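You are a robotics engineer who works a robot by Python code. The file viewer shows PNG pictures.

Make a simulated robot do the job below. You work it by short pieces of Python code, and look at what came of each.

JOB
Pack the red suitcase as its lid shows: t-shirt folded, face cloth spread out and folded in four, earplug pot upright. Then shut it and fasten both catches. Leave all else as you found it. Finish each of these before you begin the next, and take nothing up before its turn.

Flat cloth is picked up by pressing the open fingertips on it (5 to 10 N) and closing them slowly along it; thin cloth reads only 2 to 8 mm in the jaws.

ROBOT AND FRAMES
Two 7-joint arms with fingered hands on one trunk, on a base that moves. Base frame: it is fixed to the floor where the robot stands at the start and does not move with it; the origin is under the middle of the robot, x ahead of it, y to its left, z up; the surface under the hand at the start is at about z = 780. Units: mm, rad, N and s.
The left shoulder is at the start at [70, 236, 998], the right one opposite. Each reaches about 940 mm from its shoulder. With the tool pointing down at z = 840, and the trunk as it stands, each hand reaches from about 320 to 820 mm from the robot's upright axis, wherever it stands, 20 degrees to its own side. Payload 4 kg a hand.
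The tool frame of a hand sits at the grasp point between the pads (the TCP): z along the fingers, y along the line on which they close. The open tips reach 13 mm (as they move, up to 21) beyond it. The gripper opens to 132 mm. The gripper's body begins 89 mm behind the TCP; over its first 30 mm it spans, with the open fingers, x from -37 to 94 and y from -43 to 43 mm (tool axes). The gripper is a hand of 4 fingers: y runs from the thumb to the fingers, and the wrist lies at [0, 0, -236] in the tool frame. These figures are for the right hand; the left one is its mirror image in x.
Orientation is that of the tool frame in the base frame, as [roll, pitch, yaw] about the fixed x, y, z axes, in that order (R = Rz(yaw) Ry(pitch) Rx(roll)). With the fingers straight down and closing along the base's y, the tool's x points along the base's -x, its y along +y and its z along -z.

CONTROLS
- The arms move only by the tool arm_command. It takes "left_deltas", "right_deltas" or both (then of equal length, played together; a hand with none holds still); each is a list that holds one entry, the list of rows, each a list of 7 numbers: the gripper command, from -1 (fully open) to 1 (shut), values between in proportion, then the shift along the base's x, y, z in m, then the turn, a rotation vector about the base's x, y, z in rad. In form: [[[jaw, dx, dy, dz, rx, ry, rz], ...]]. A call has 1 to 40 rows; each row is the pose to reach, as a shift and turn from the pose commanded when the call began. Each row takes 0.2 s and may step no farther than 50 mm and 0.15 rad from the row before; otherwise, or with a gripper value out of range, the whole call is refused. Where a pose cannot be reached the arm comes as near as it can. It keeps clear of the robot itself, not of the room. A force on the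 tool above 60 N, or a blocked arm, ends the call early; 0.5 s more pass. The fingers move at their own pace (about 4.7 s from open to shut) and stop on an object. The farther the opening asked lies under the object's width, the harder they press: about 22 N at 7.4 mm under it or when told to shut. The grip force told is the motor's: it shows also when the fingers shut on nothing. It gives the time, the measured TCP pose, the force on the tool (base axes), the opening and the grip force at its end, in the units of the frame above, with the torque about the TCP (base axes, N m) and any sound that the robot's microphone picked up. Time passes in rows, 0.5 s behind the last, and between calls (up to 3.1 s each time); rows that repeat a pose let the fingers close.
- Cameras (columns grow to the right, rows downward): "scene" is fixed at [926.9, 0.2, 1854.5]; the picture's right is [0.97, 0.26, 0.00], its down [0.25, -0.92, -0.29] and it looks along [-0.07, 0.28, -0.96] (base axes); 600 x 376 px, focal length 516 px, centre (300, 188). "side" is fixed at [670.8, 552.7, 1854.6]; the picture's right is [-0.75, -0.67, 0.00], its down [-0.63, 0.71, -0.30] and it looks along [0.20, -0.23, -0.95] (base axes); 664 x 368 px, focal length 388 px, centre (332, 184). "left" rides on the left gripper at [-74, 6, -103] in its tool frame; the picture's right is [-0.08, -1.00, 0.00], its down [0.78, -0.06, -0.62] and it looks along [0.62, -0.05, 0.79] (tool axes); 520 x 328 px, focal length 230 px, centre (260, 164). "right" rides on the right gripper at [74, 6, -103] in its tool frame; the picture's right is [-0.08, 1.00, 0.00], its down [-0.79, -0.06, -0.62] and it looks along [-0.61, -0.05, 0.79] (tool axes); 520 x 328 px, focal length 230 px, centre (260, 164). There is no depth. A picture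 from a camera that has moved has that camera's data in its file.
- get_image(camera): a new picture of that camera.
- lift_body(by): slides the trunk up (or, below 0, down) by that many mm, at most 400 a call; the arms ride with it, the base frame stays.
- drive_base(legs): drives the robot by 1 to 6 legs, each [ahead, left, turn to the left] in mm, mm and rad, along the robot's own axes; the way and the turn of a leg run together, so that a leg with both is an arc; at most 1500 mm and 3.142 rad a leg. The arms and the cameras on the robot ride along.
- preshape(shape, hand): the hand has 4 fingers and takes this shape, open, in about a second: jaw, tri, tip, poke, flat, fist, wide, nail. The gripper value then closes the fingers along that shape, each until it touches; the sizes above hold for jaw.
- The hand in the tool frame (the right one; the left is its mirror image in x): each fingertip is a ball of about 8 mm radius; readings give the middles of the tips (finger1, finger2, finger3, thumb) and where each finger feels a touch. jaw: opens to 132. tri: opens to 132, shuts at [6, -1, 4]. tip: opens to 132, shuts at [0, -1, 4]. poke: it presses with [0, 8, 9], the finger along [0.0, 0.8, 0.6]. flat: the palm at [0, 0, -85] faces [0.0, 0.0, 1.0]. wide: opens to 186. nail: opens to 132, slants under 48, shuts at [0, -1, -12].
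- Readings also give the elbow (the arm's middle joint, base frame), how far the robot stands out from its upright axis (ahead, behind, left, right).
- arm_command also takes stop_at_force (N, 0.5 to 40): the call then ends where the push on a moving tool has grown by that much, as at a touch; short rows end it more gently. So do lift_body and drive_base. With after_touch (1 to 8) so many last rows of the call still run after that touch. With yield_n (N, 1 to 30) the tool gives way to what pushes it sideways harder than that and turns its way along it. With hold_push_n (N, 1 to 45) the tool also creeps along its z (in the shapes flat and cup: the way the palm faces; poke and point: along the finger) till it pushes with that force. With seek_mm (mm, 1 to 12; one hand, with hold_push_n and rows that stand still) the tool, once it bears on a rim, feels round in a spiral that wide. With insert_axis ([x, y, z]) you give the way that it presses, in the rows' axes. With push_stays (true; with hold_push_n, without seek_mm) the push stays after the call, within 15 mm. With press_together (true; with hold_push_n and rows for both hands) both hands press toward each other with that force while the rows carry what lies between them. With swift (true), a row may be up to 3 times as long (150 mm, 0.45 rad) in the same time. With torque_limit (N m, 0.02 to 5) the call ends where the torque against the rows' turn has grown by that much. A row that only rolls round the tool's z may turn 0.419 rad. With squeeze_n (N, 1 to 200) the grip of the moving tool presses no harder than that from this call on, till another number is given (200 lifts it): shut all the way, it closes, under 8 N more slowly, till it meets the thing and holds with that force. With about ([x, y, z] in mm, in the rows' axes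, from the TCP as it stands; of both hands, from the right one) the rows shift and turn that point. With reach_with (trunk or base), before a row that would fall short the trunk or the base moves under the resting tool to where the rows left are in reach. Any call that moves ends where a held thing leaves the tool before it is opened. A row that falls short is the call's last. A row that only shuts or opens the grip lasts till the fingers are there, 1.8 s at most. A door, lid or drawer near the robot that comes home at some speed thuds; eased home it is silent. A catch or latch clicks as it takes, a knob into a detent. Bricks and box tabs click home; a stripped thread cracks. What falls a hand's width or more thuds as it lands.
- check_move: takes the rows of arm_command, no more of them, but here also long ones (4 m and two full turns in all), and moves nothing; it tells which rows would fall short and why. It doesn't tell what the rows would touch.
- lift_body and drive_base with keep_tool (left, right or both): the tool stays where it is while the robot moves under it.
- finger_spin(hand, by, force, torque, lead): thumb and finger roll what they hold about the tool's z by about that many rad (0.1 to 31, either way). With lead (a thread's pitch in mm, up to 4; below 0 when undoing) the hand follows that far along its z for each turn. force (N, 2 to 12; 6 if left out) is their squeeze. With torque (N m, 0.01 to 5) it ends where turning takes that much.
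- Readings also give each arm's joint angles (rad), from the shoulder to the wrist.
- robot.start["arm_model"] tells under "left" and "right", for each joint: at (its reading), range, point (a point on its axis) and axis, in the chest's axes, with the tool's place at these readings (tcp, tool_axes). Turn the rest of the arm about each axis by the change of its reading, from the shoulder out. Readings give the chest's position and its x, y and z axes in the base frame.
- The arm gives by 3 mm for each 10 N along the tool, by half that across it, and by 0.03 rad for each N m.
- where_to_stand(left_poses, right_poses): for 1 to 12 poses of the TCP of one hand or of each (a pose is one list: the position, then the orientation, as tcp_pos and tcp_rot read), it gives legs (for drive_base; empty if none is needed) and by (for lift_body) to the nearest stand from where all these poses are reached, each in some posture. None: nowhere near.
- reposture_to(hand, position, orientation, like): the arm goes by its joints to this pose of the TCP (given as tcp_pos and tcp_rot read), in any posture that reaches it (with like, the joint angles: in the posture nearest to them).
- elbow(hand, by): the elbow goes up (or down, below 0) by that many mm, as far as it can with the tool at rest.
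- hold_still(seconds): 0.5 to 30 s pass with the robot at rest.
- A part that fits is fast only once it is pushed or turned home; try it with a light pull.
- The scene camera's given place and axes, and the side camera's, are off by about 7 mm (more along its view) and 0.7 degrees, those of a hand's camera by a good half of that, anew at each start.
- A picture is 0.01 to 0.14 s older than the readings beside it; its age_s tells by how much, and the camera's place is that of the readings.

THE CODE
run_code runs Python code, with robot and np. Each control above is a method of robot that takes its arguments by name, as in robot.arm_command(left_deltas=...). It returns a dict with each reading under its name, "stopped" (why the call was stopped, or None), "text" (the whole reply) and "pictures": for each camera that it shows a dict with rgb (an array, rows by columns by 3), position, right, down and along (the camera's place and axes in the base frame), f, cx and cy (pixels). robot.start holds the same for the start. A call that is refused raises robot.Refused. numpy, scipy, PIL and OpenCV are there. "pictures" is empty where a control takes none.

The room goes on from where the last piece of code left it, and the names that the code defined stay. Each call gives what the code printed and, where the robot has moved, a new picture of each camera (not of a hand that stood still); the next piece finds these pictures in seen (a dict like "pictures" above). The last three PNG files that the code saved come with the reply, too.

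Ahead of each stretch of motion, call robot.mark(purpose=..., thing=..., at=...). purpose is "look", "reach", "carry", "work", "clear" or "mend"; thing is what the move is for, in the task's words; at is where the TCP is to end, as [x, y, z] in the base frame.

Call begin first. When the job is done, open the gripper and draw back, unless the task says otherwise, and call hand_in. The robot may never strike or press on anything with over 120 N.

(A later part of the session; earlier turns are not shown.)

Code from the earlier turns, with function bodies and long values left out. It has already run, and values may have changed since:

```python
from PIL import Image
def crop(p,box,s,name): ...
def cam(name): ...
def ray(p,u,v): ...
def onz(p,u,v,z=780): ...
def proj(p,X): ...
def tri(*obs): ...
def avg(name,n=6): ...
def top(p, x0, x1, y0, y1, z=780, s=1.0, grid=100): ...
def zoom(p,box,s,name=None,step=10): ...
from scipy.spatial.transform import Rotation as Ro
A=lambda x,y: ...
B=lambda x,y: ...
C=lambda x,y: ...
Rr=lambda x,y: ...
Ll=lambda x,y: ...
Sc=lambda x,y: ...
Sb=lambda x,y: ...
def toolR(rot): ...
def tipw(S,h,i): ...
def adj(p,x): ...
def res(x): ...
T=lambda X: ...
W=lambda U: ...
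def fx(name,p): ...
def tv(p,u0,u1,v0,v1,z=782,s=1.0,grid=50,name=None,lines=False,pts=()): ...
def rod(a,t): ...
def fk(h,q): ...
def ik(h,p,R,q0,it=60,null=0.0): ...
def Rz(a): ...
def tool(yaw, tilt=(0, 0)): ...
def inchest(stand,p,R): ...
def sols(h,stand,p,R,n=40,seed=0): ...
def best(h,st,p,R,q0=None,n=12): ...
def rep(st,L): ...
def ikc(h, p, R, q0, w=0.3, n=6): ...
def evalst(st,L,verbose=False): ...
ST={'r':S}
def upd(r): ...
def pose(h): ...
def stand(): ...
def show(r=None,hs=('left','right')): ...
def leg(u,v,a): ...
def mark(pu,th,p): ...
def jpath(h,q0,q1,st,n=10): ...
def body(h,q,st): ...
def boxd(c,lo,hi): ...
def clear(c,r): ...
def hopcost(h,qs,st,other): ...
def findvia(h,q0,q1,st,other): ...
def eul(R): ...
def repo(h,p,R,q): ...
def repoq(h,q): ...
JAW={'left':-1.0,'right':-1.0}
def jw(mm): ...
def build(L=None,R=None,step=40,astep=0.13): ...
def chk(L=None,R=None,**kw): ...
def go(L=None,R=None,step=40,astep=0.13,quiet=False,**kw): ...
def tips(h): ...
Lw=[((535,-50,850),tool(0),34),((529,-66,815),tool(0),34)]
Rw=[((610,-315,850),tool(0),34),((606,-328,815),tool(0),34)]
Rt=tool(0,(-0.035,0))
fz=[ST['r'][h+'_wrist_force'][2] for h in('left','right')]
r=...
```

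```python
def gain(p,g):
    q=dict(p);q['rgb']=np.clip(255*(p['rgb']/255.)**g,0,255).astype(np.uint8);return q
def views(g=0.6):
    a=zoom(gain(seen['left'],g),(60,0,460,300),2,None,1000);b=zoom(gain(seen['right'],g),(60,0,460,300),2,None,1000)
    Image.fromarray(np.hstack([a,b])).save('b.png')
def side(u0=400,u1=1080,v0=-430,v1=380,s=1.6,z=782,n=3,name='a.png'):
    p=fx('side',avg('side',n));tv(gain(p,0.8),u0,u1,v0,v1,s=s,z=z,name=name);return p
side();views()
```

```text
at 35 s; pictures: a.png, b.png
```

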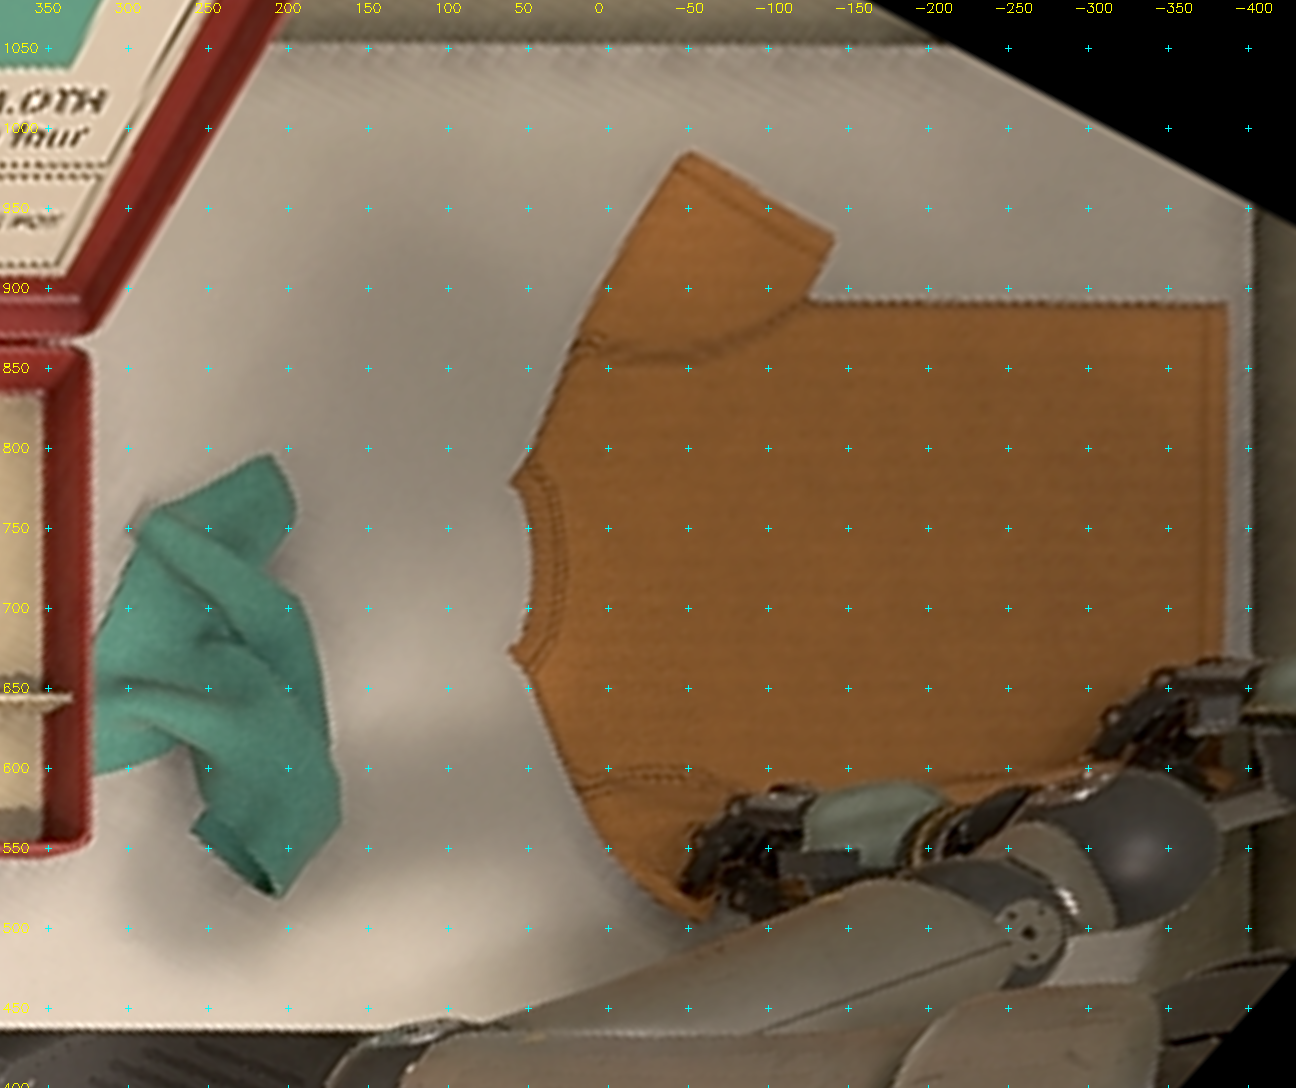

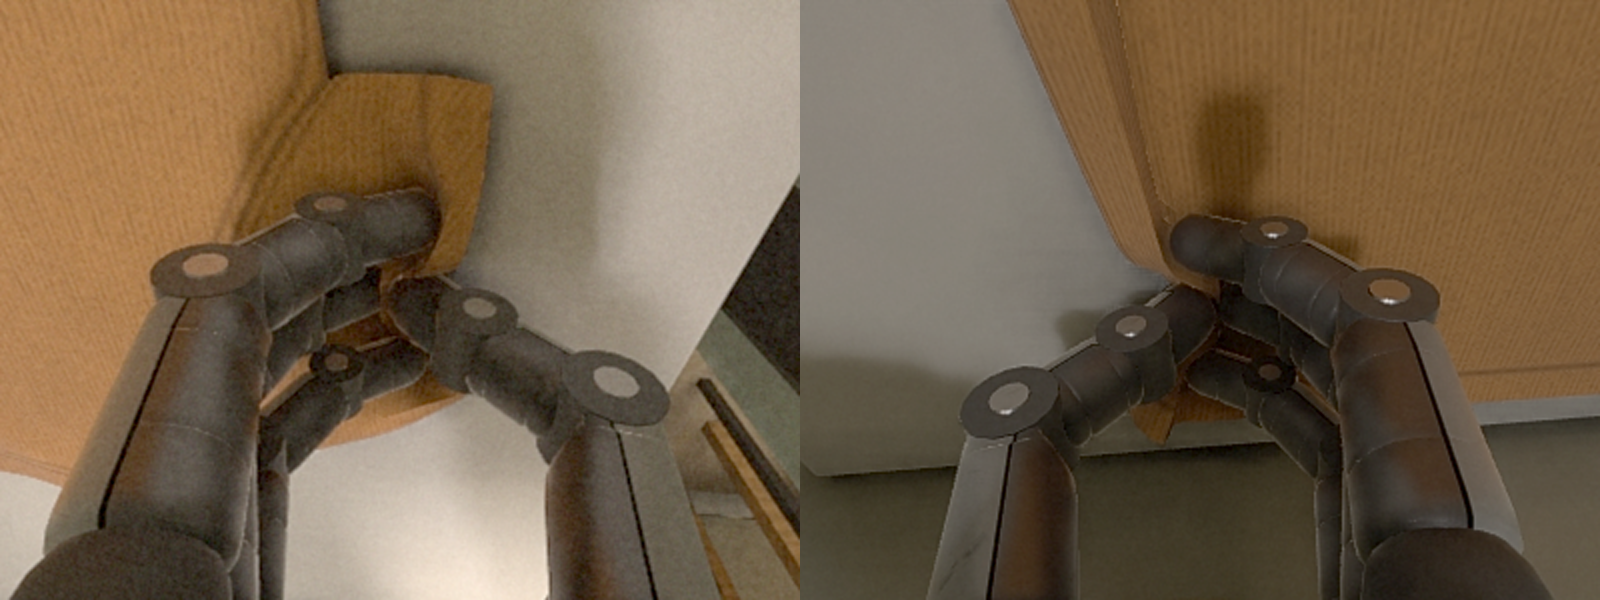

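```python
def arc(p0,p1,H,R0,R1,n,jaw=0):
    p0=np.array(p0,float);p1=np.array(p1,float);rv=Ro.from_matrix(R1@R0.T).as_rotvec();o=[]
    for s in np.arange(1,n+1)/n:
        a=(1-np.cos(np.pi*s))/2
        p=p0+(p1-p0)*a+[0,0,H*np.sin(np.pi*s)]
        o.append((p,Ro.from_rotvec(rv*a).as_matrix()@R0,jaw))
    return o
pL,RL=pose('left');pR,RR=pose('right')
Lw=arc(pL,(736,-63,812),85,RL,tool(0,(0.25,0)),14)
Rw=arc(pR,(660,-329,808),28,RR,tool(0,(0.25,0)),14)
chk(Lw,Rw)
mark('work','t-shirt',(736,-63,812))
r=go(Lw,Rw)
side();views()
```

```text
rows 14
every row is in reach
left fingertips at the last pose, as now bent (base frame): [[659.0, -339.0, 807.0], [677.0, -321.0, 801.0], [674.0, -295.0, 808.0], [664.0, -316.0, 810.0]]
right fingertips at the last pose, as now bent (base frame): [[511.0, -520.0, 804.0], [512.0, -545.0, 797.0], [494.0, -562.0, 804.0], [498.0, -539.0, 806.0]]
 | left joints allow a turn about the tool's z of: [0.175, -3.665]
 | right joints allow a turn about the tool's z of: [4.363, -4.014]
t 40.2 stand [ 247.     22.24   -0.35 1397.4 ]
left [736.4 -61.9 809.2] z [-0.25  0.   -0.97] y [ 0.97  0.01 -0.25] F [-1.9  0.8  1.7] open 0.0 grip 21.9 el [ 501.  119. 1081.] q [ 0.32 -0.14 -0.32  1.2   0.69 -1.79  0.01]
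right [ 660.2 -329.2  806. ] z [-0.25  0.01 -0.97] y [ 0.97 -0.   -0.25] F [1.9 2.3 2.9] open 0.0 grip 22.2 el [ 364. -262. 1077.] q [ 0.32 -0.02 -0.15  1.23 -0.06 -1.79 -0.14]
at 40 s; pictures: scene, right, left, side, a.png, b.png
```

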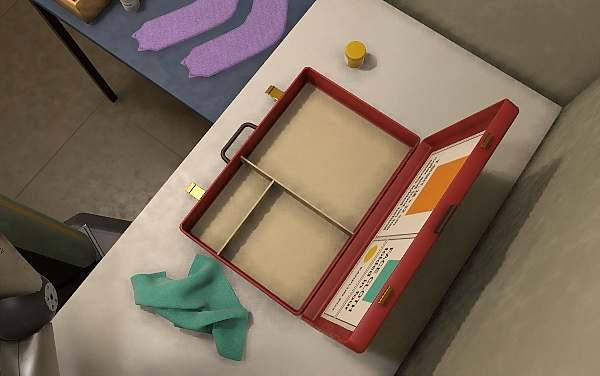

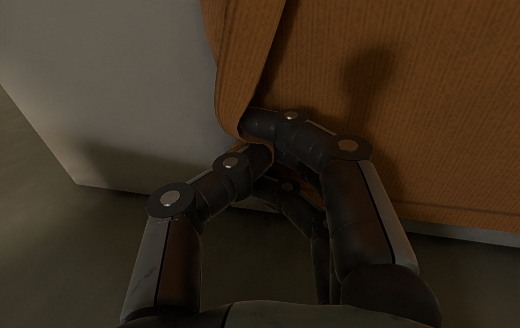

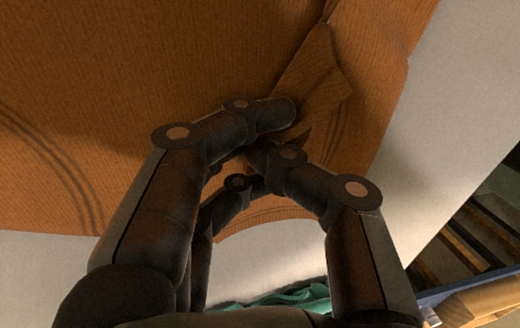

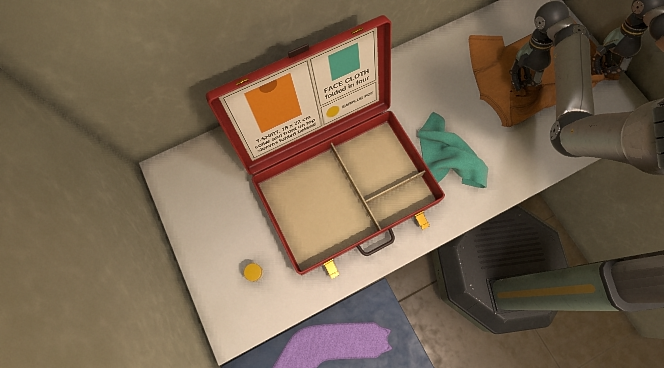

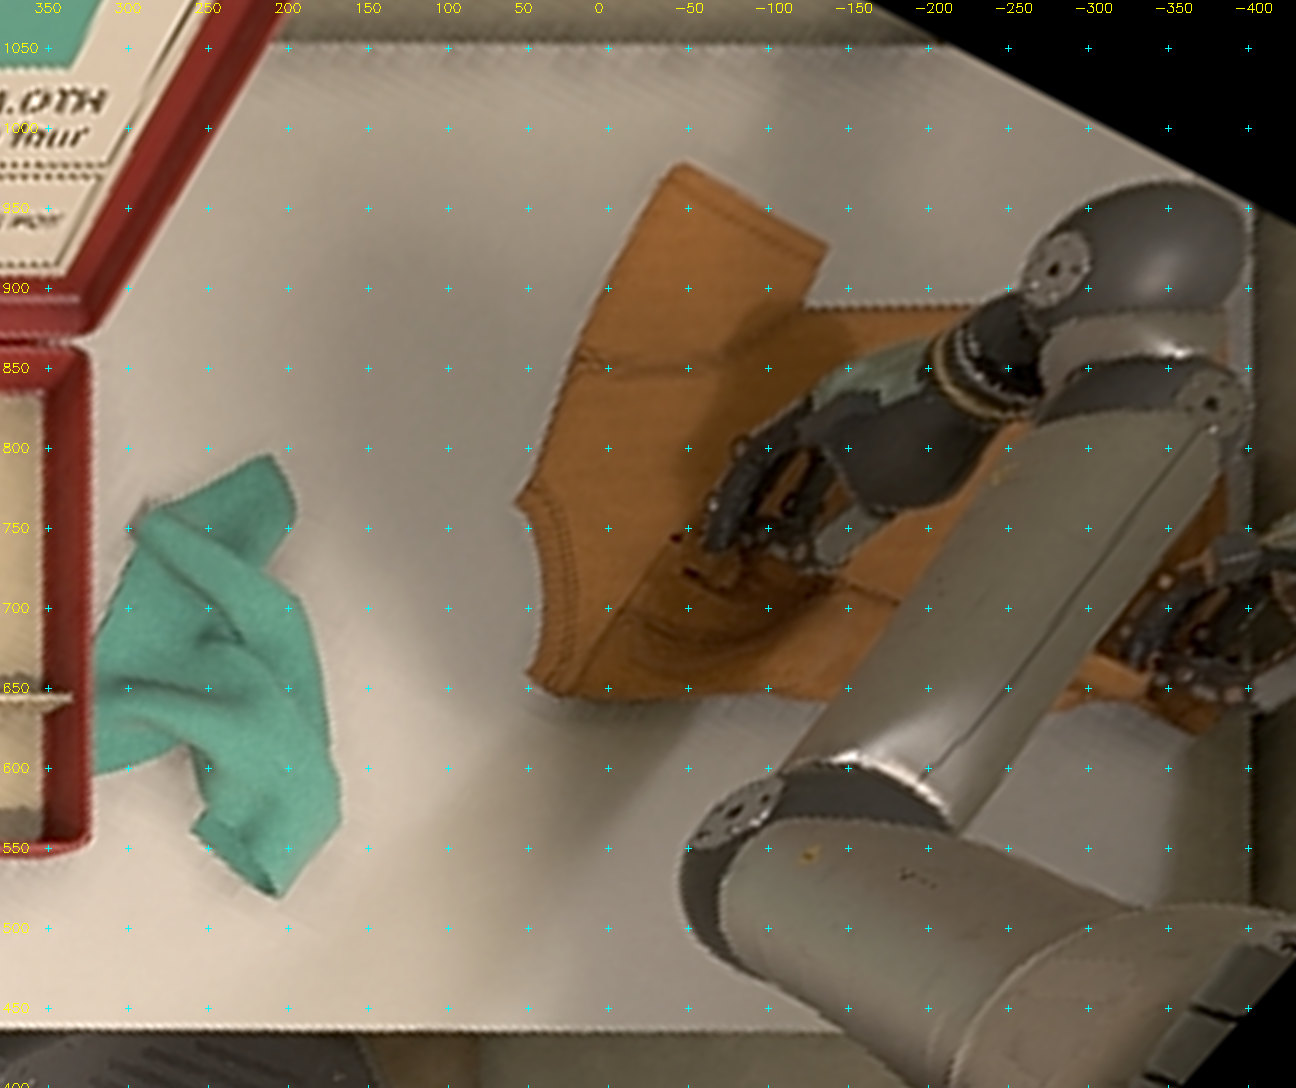

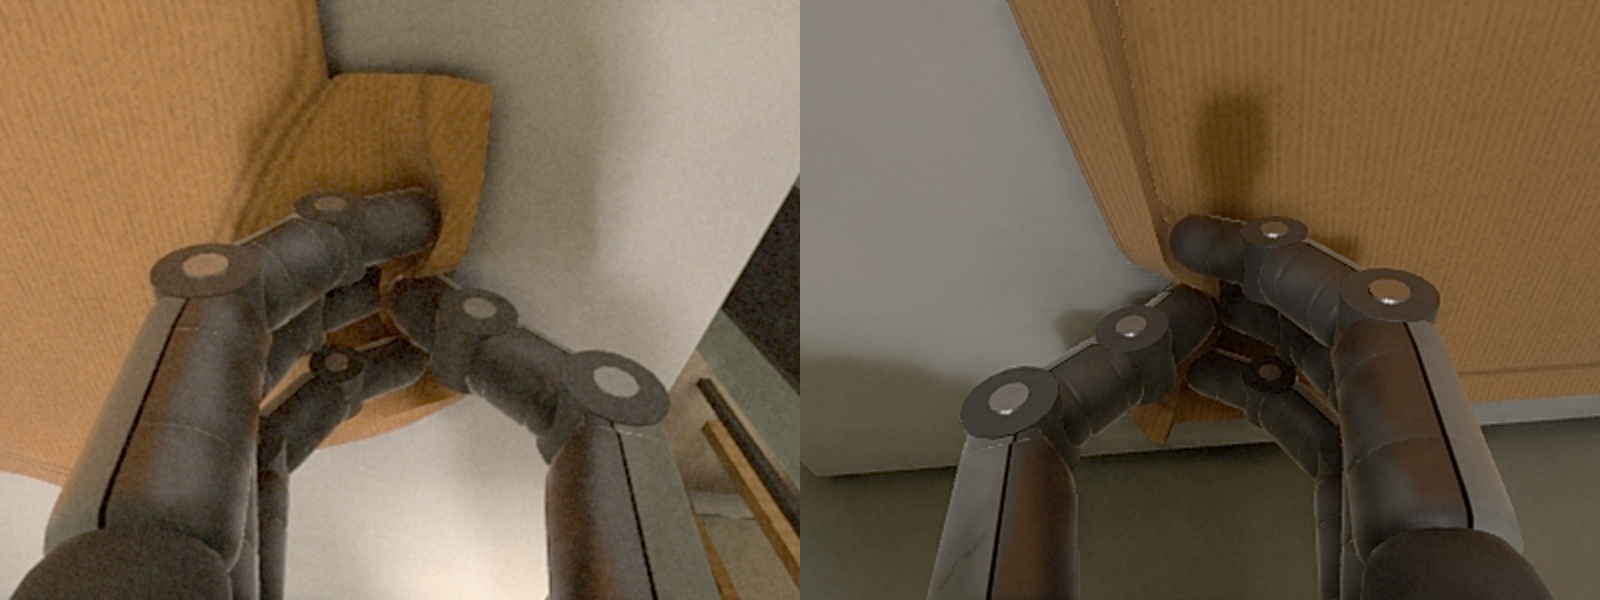

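```python
def views(g=0.6):
    a=zoom(gain(avg('left',3),g),(0,0,520,328),2,None,1000);b=zoom(gain(avg('right',3),g),(0,0,520,328),2,None,1000)
    Image.fromarray(np.vstack([a,b])).save('b.png')
views()
a=tv(gain(avg('left',3),0.6),560,860,-160,120,s=2.5,grid=25,z=784);b=tv(gain(avg('right',3),0.6),560,860,-420,-240,s=2.5,grid=25,z=784)
Image.fromarray(np.hstack([a,b])).save('a.png')
print(ST['r']['left_fingertips'],ST['r']['right_fingertips'])
```

```text
[[-22.7, -5.6, 0.2], [-0.4, 14.6, 7.9], [22.9, -5.3, -0.5], [0.2, 2.6, -1.3]] [[23.0, -0.9, 1.6], [0.1, 15.2, 6.9], [-23.4, -2.8, 0.9], [0.2, -2.2, 0.3]]
at 40 s; pictures: b.png, a.png
```

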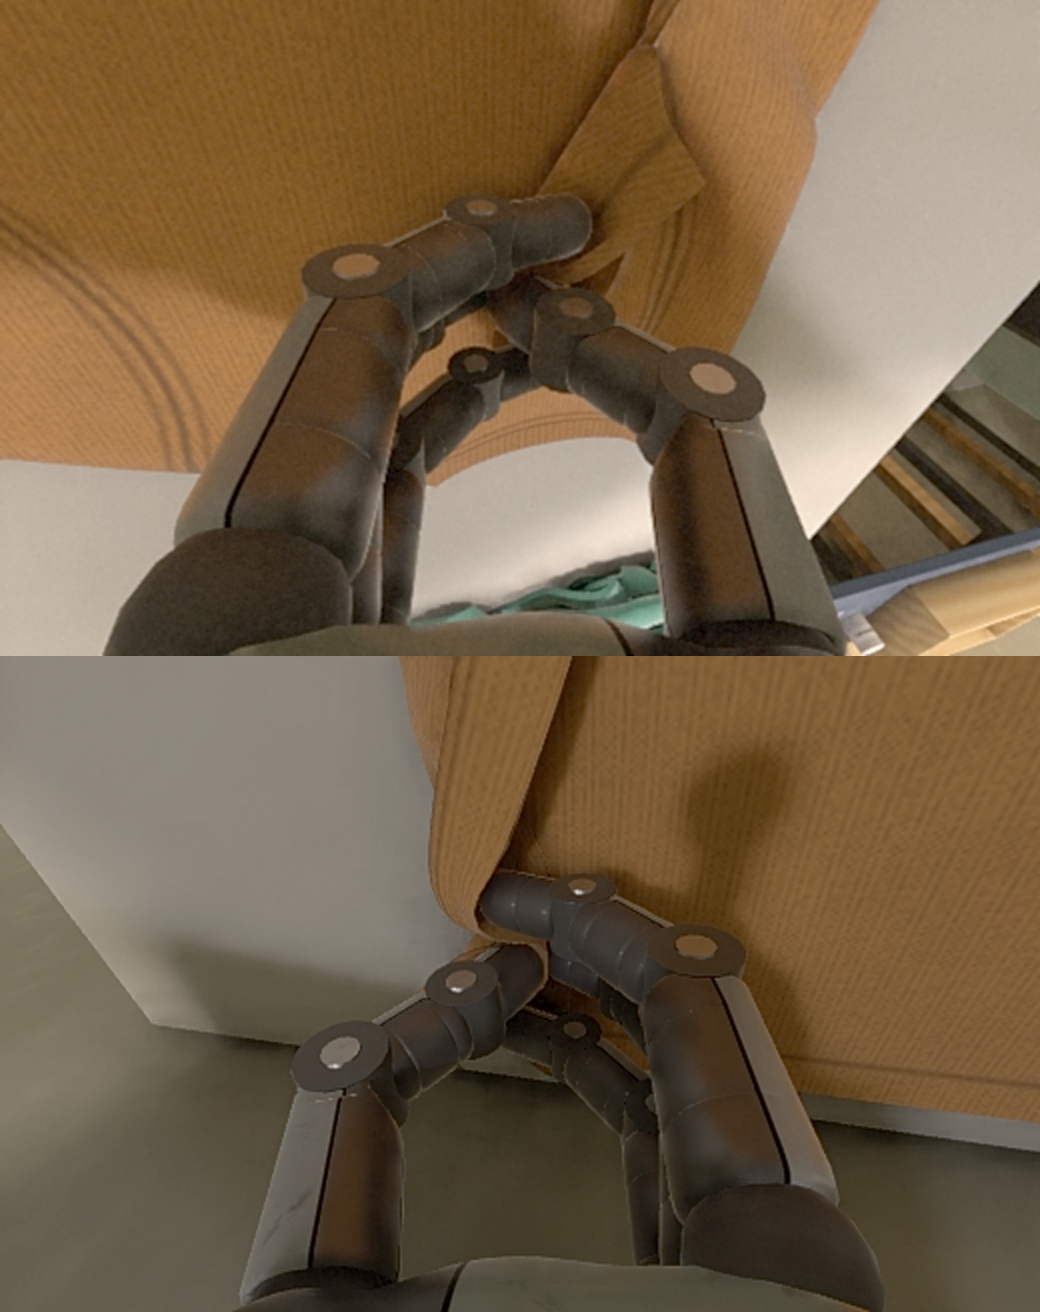

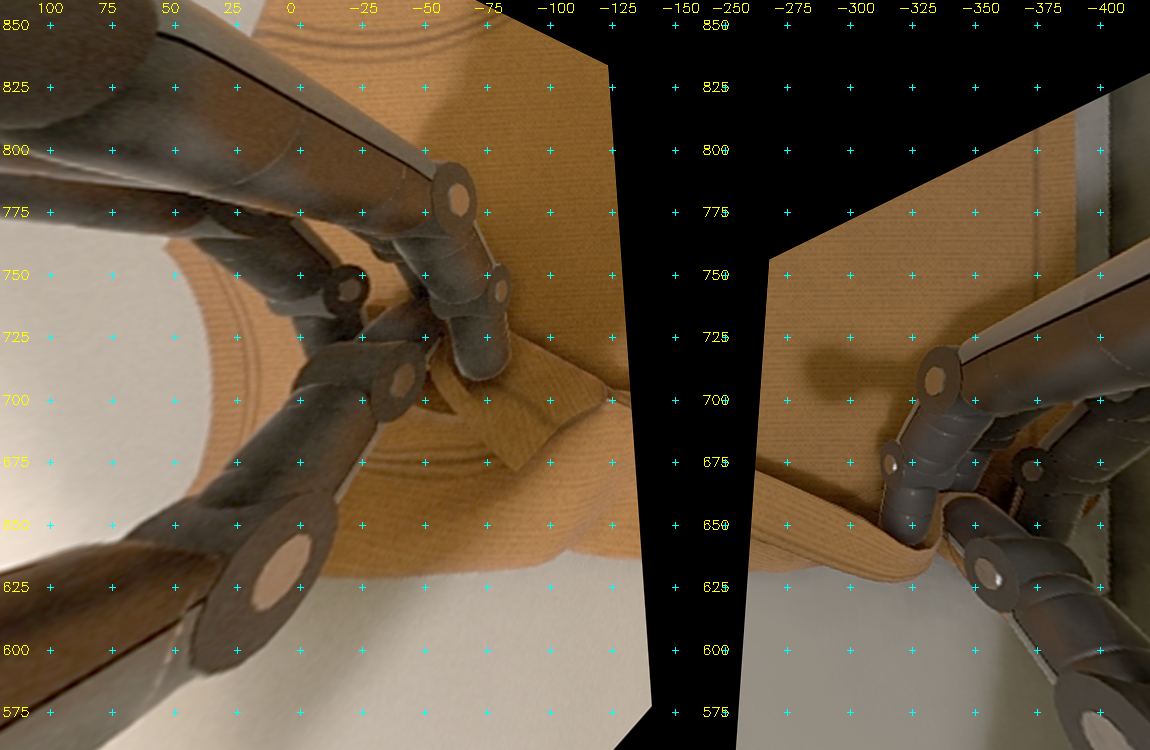

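```python
mark('clear','t-shirt',(810,-66,860))
Lw=[((730,-62,806),tool(0,(0.15,0)),10,2),((738,-63,803),tool(0,(0.05,0)),22,2),((746,-64,802),tool(0,(-0.05,0)),34,2),((790,-68,810),tool(0,(-0.1,0)),34,5),((812,-68,830),tool(0,(-0.1,0)),34,2),((825,-66,875),tool(0,(-0.1,0)),34,2)]
Rw=[((663,-329,806),tool(0,(0.15,0)),10,2),((670,-329,805),tool(0,(0.05,0)),22,2),((677,-329,805),tool(0,(-0.05,0)),34,2),((720,-329,812),tool(0,(-0.1,0)),34,5),((742,-327,830),tool(0,(-0.1,0)),34,2),((760,-315,875),tool(0,(-0.1,0)),34,2)]
r=go(Lw,Rw)
side();views()
```

```text
| left joints allow a turn about the tool's z of: [4.887, -3.491]
 | right joints allow a turn about the tool's z of: [3.316, -4.189]
t 44.4 stand [ 247.     22.24   -0.35 1397.4 ]
left [824.5 -65.9 874.8] z [ 0.1   0.   -0.99] y [ 0.99 -0.01  0.1 ] F [-2.1  0.4  1.6] open 32.9 grip 0.0 el [ 527.  146. 1084.] q [ 0.37 -0.02 -0.48  1.38  0.73 -1.68  0.08]
right [ 760.1 -315.1  874.3] z [ 0.09  0.   -1.  ] y [1.   0.   0.09] F [0.9 1.3 1.4] open 34.1 grip 0.1 el [ 382. -247. 1084.] q [ 0.35 -0.07 -0.13  1.37 -0.06 -1.64 -0.14]
at 44 s; pictures: scene, right, left, side, a.png, b.png
```

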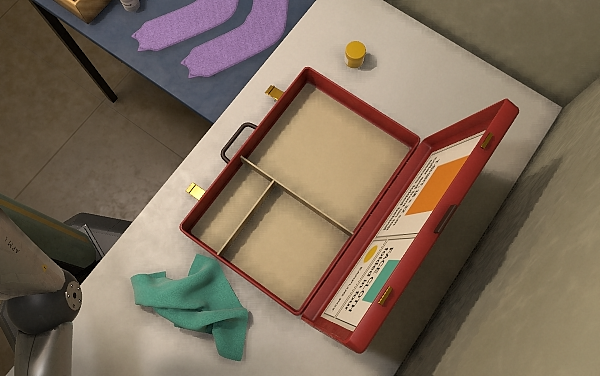

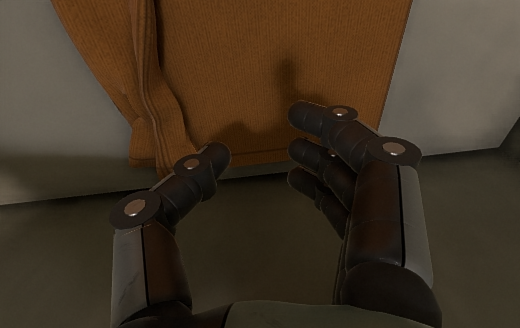

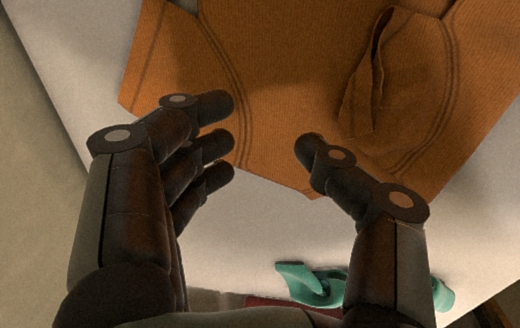

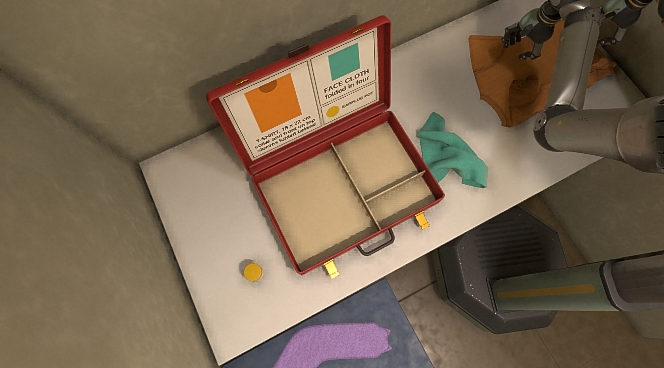

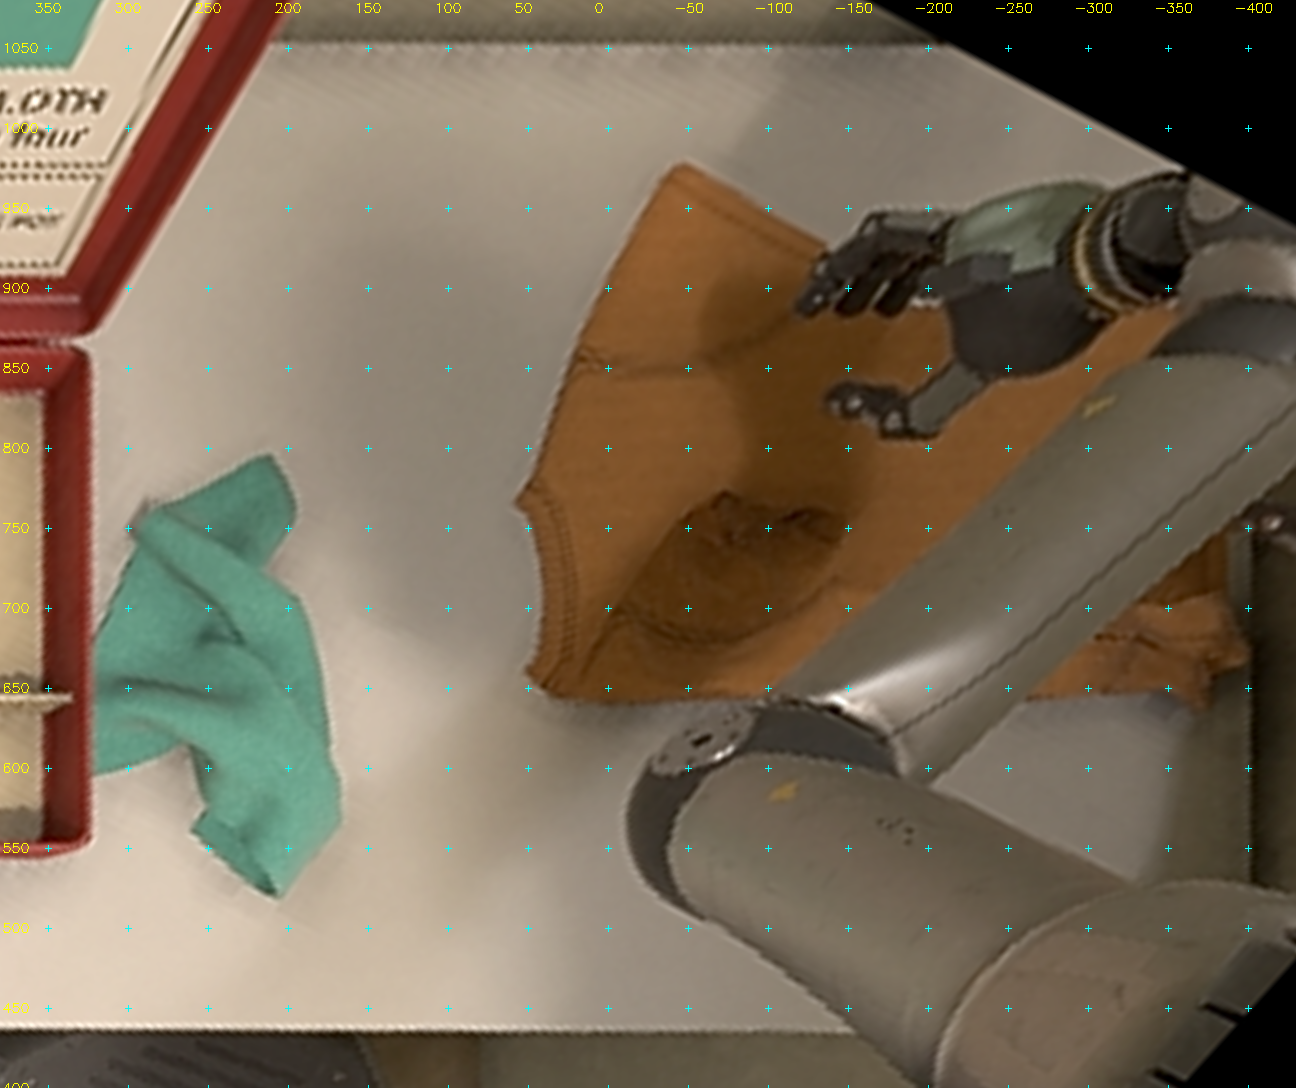

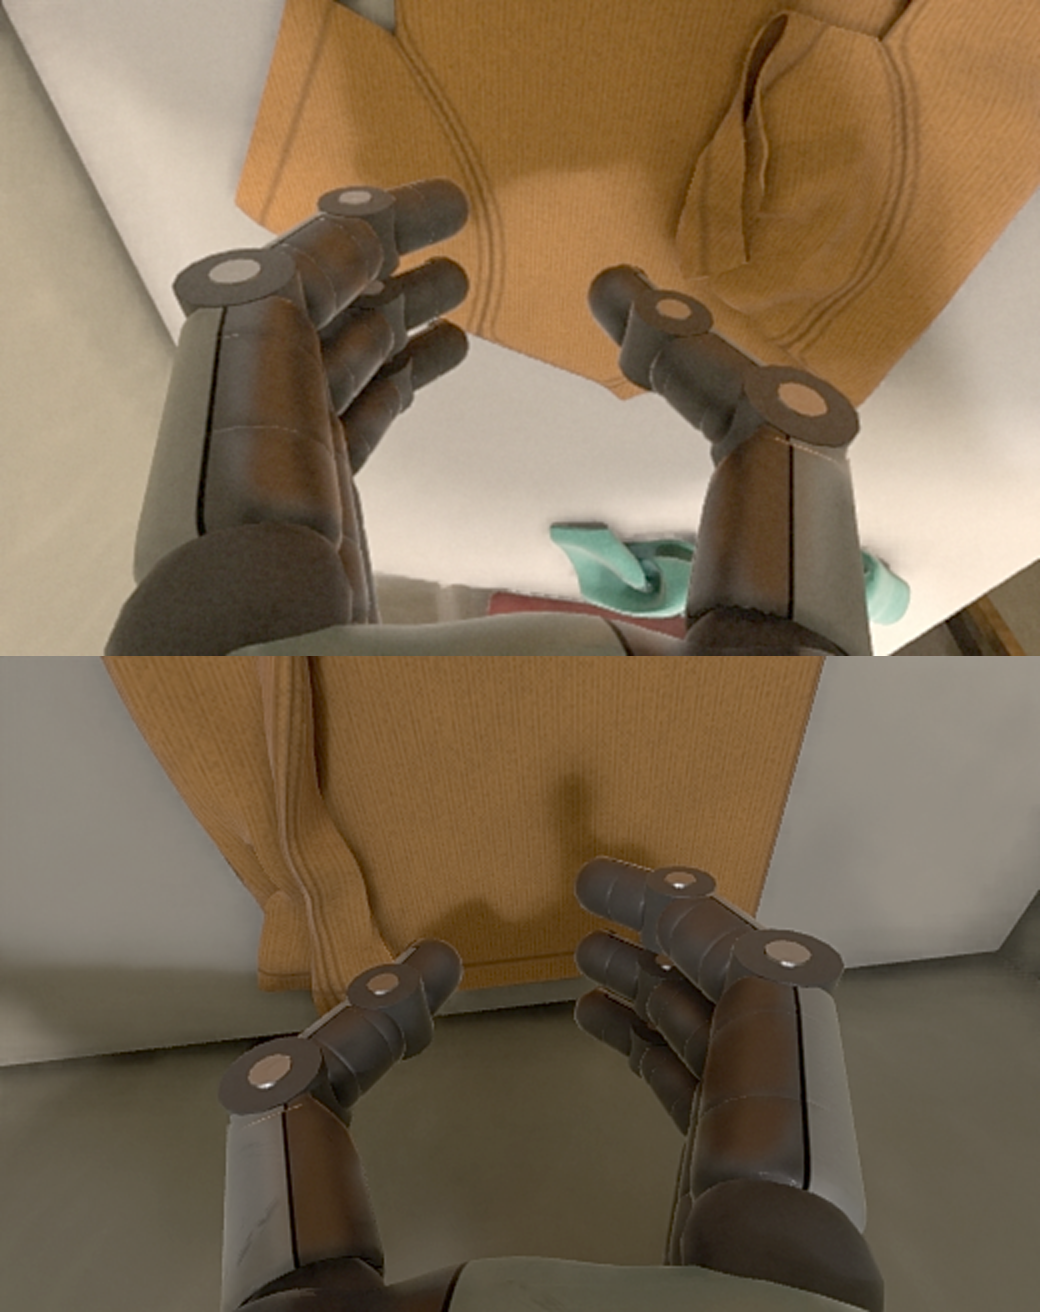

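```python
a=tv(gain(avg('left',3),0.6),600,1020,-170,100,s=2.8,grid=25,z=782);b=tv(gain(avg('right',3),0.6),600,1020,-420,-210,s=2.8,grid=25,z=785)
Image.fromarray(np.hstack([a,b])).save('a.png')
zoom(gain(avg('right',4),0.55),(40,0,260,200),6,'b.png',20)
```

```text
at 44 s; pictures: a.png, b.png
```

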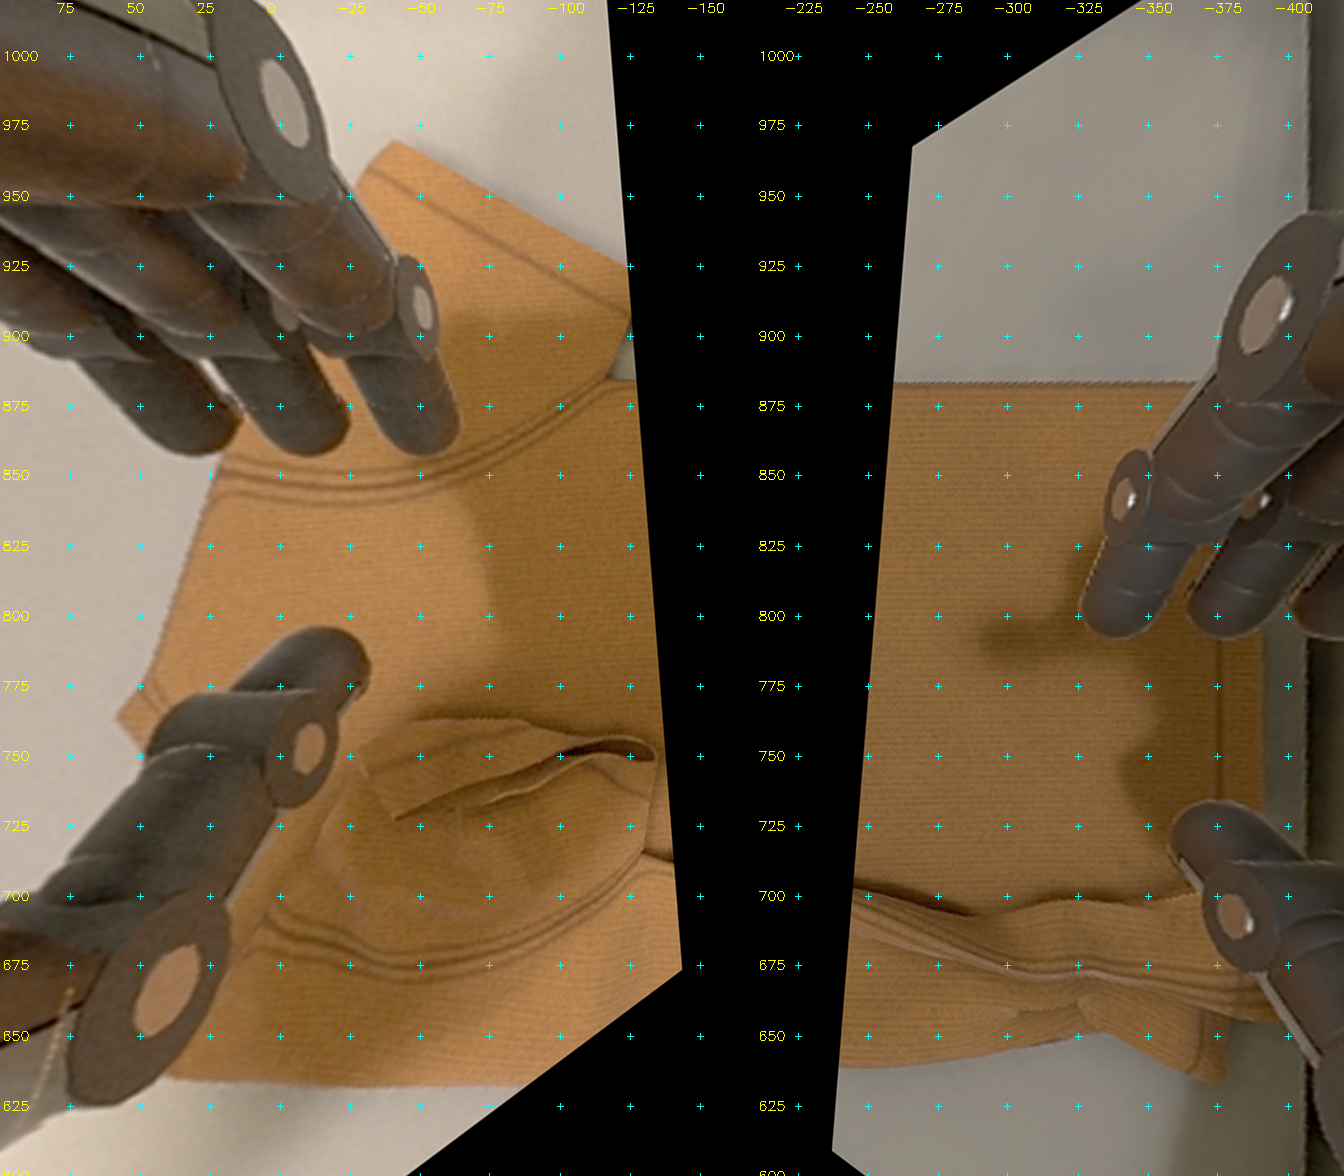

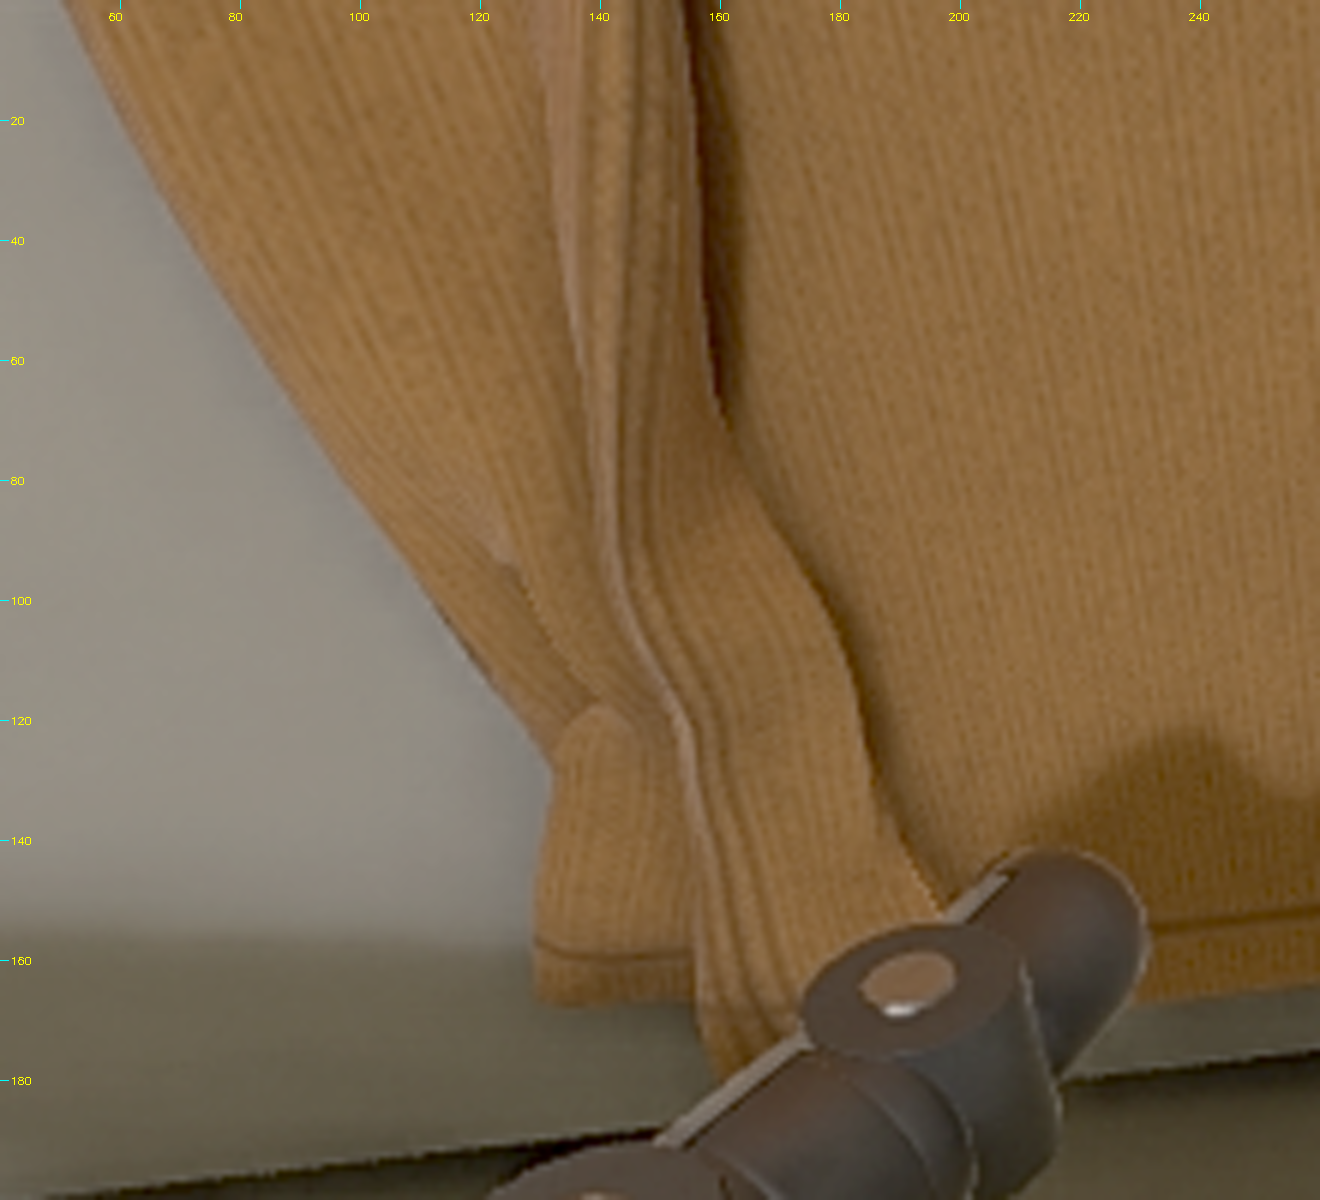

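```python
mark('reach','t-shirt',(932,-66,795))
r=upd(robot.drive_base(legs=[leg(345,22,-0.35)]));show(r)
Rt=tool(0,(-0.035,0))
Lw=[((932,-66,812),Rt,28)];Rw=[((864,-328,812),Rt,28)]
r=go(Lw,Rw,step=16)
a=tv(gain(avg('left',3),0.6),800,1020,-170,50,s=3,grid=25,z=781,pts=tips('left'));b=tv(gain(avg('right',3),0.6),800,1020,-420,-240,s=3,grid=25,z=784,pts=tips('right'))
Image.fromarray(np.hstack([a,b])).save('a.png')
```

```text
t 46.2 stand [ 343.08   18.76   -0.36 1397.5 ]
left [924.3 -68.3 874.8] z [ 0.1   0.   -0.99] y [ 0.99 -0.01  0.1 ] F [-1.8  0.4  1.7] open 32.9 grip 0.1 el [ 628.  146. 1084.] q [ 0.37 -0.02 -0.48  1.38  0.74 -1.68  0.08]
right [ 859.4 -316.9  874.4] z [ 0.09  0.   -1.  ] y [ 1.   -0.    0.09] F [0.9 1.7 1.8] open 34.1 grip 0.2 el [ 481. -247. 1084.] q [ 0.35 -0.07 -0.13  1.38 -0.06 -1.64 -0.14]
 | left joints allow a turn about the tool's z of: [6.109, -0.349]
 | right joints allow a turn about the tool's z of: [1.92, -5.411]
t 47.6 stand [ 342.95   18.82   -0.36 1397.5 ]
left [931.3 -66.3 812. ] z [ 0.03  0.   -1.  ] y [1.   0.   0.03] F [-1.7  0.1  1.3] open 28.2 grip 0.0 el [ 622.  110. 1092.] q [ 0.39 -0.14 -0.28  1.13  0.64 -1.5   0.03]
right [ 862.9 -328.4  812.2] z [ 0.03 -0.   -1.  ] y [ 1.   -0.    0.03] F [1.2 1.7 1.9] open 27.0 grip 0.1 el [ 500. -259. 1095.] q [ 0.43 -0.06 -0.14  1.1  -0.05 -1.5  -0.15]
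at 48 s; pictures: scene, right, left, side, a.png
```

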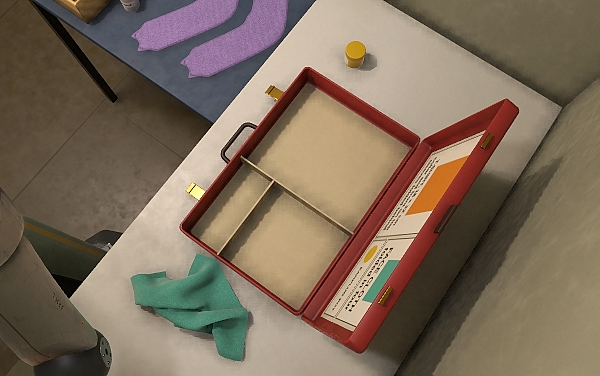

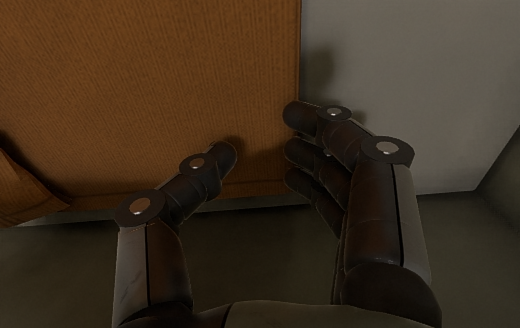

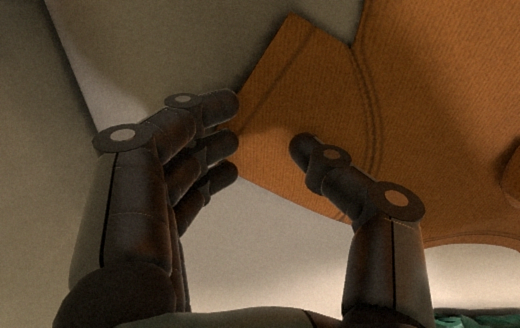

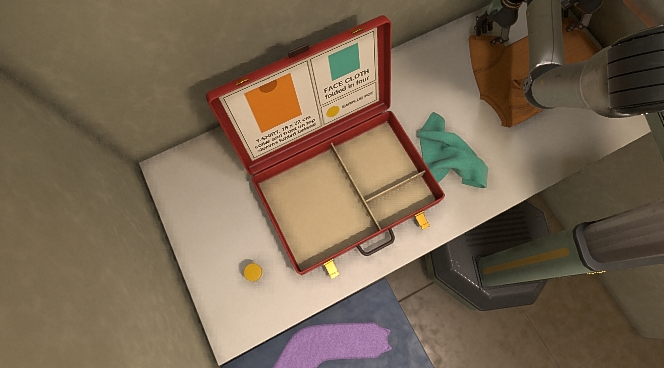

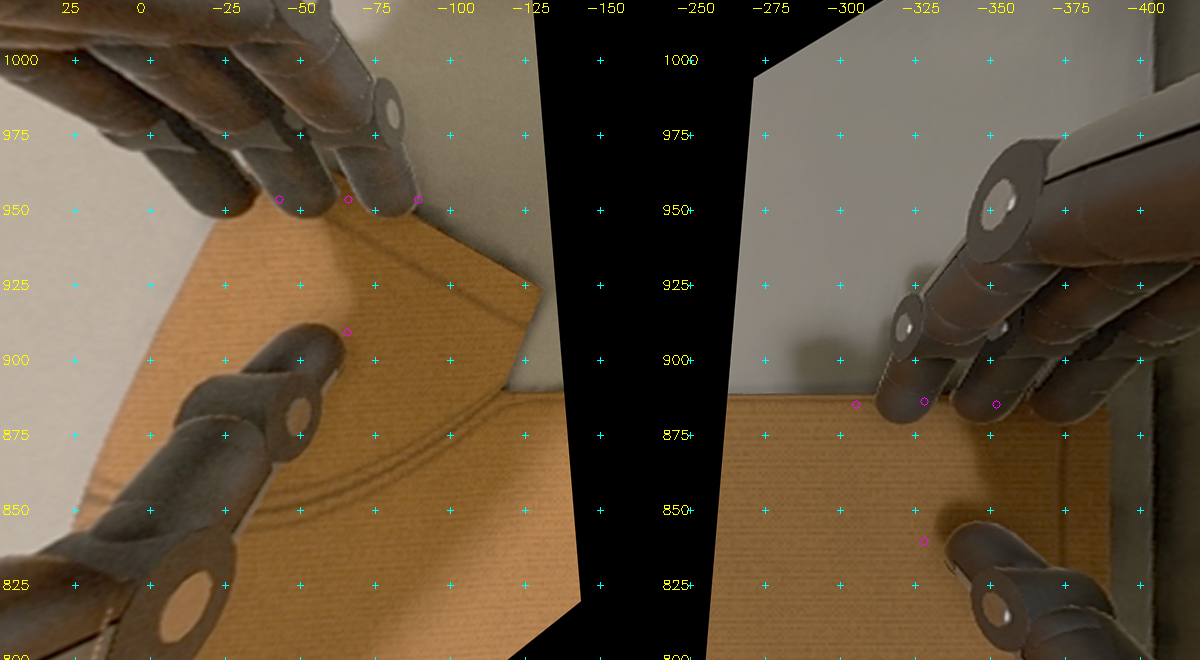

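```python
r=go([((936,-66,796),Rt,28)],[((866,-328,799),Rt,28)],step=8,quiet=True)
r=go([(None,None,28,8)],[(None,None,28,8)],hold_push_n=8)
fz=[ST['r'][h+'_wrist_force'][2] for h in('left','right')]
def closeseq(h,o0,shift,n=6):
    p,R=pose(h);y=R[:,1].copy();y[2]=0
    return [(p+y*shift*s,None,o0*(1-s)) for s in np.arange(1,n+1)/n]+[(None,None,0,2)]
if min(fz)>5.5:
    mark('work','t-shirt',(850,-328,794))
    r=go(closeseq('left',28,-16),closeseq('right',28,-16),hold_push_n=8)
    print(ST['r']['left_fingertips'],ST['r']['right_fingertips'])
    views()
```

```text
| left joints allow a turn about the tool's z of: [6.109, 0.0]
 | right joints allow a turn about the tool's z of: [1.745, -5.236]
t 50.9 stand [ 342.95   18.82   -0.36 1397.6 ]
left [936.  -66.3 792.2] z [ 0.03  0.   -1.  ] y [1.   0.   0.03] F [-3.   1.1  7.8] open 28.8 grip 0.0 el [ 626.  100. 1098.] q [ 0.41 -0.17 -0.22  1.03  0.59 -1.42  0.04]
right [ 867.  -328.1  797.1] z [ 0.03 -0.   -1.  ] y [ 1.   -0.    0.03] F [0.2 1.7 8.7] open 27.6 grip 0.0 el [ 509. -260. 1100.] q [ 0.46 -0.07 -0.14  1.01 -0.05 -1.44 -0.14]
 | left joints allow a turn about the tool's z of: [6.109, 0.0]
 | right joints allow a turn about the tool's z of: [1.571, -5.411]
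t 53.0 stand [ 342.95   18.82   -0.36 1397.6 ]
left [921.9 -67.  790.3] z [ 0.04 -0.01 -1.  ] y [1.   0.   0.04] F [-0.6  1.3 11. ] open 4.7 grip 22.5 el [ 612.  105. 1090.] q [ 0.37 -0.17 -0.24  1.09  0.61 -1.42  0.03]
right [ 852.2 -327.6  794. ] z [ 0.04 -0.   -1.  ] y [ 1.   -0.    0.04] F [ 2.8  2.  10.3] open 6.5 grip 22.0 el [ 492. -258. 1090.] q [ 0.4  -0.06 -0.13  1.09 -0.06 -1.45 -0.15]
[[-23.1, 1.4, 1.1], [0.4, 13.6, 4.9], [22.5, 1.1, 1.3], [0.3, -2.3, -0.5]] [[23.5, 2.4, 1.5], [0.2, 13.4, 4.1], [-22.7, 1.1, 0.9], [0.0, -4.2, -2.3]]
at 53 s; pictures: scene, right, left, side, b.png
```

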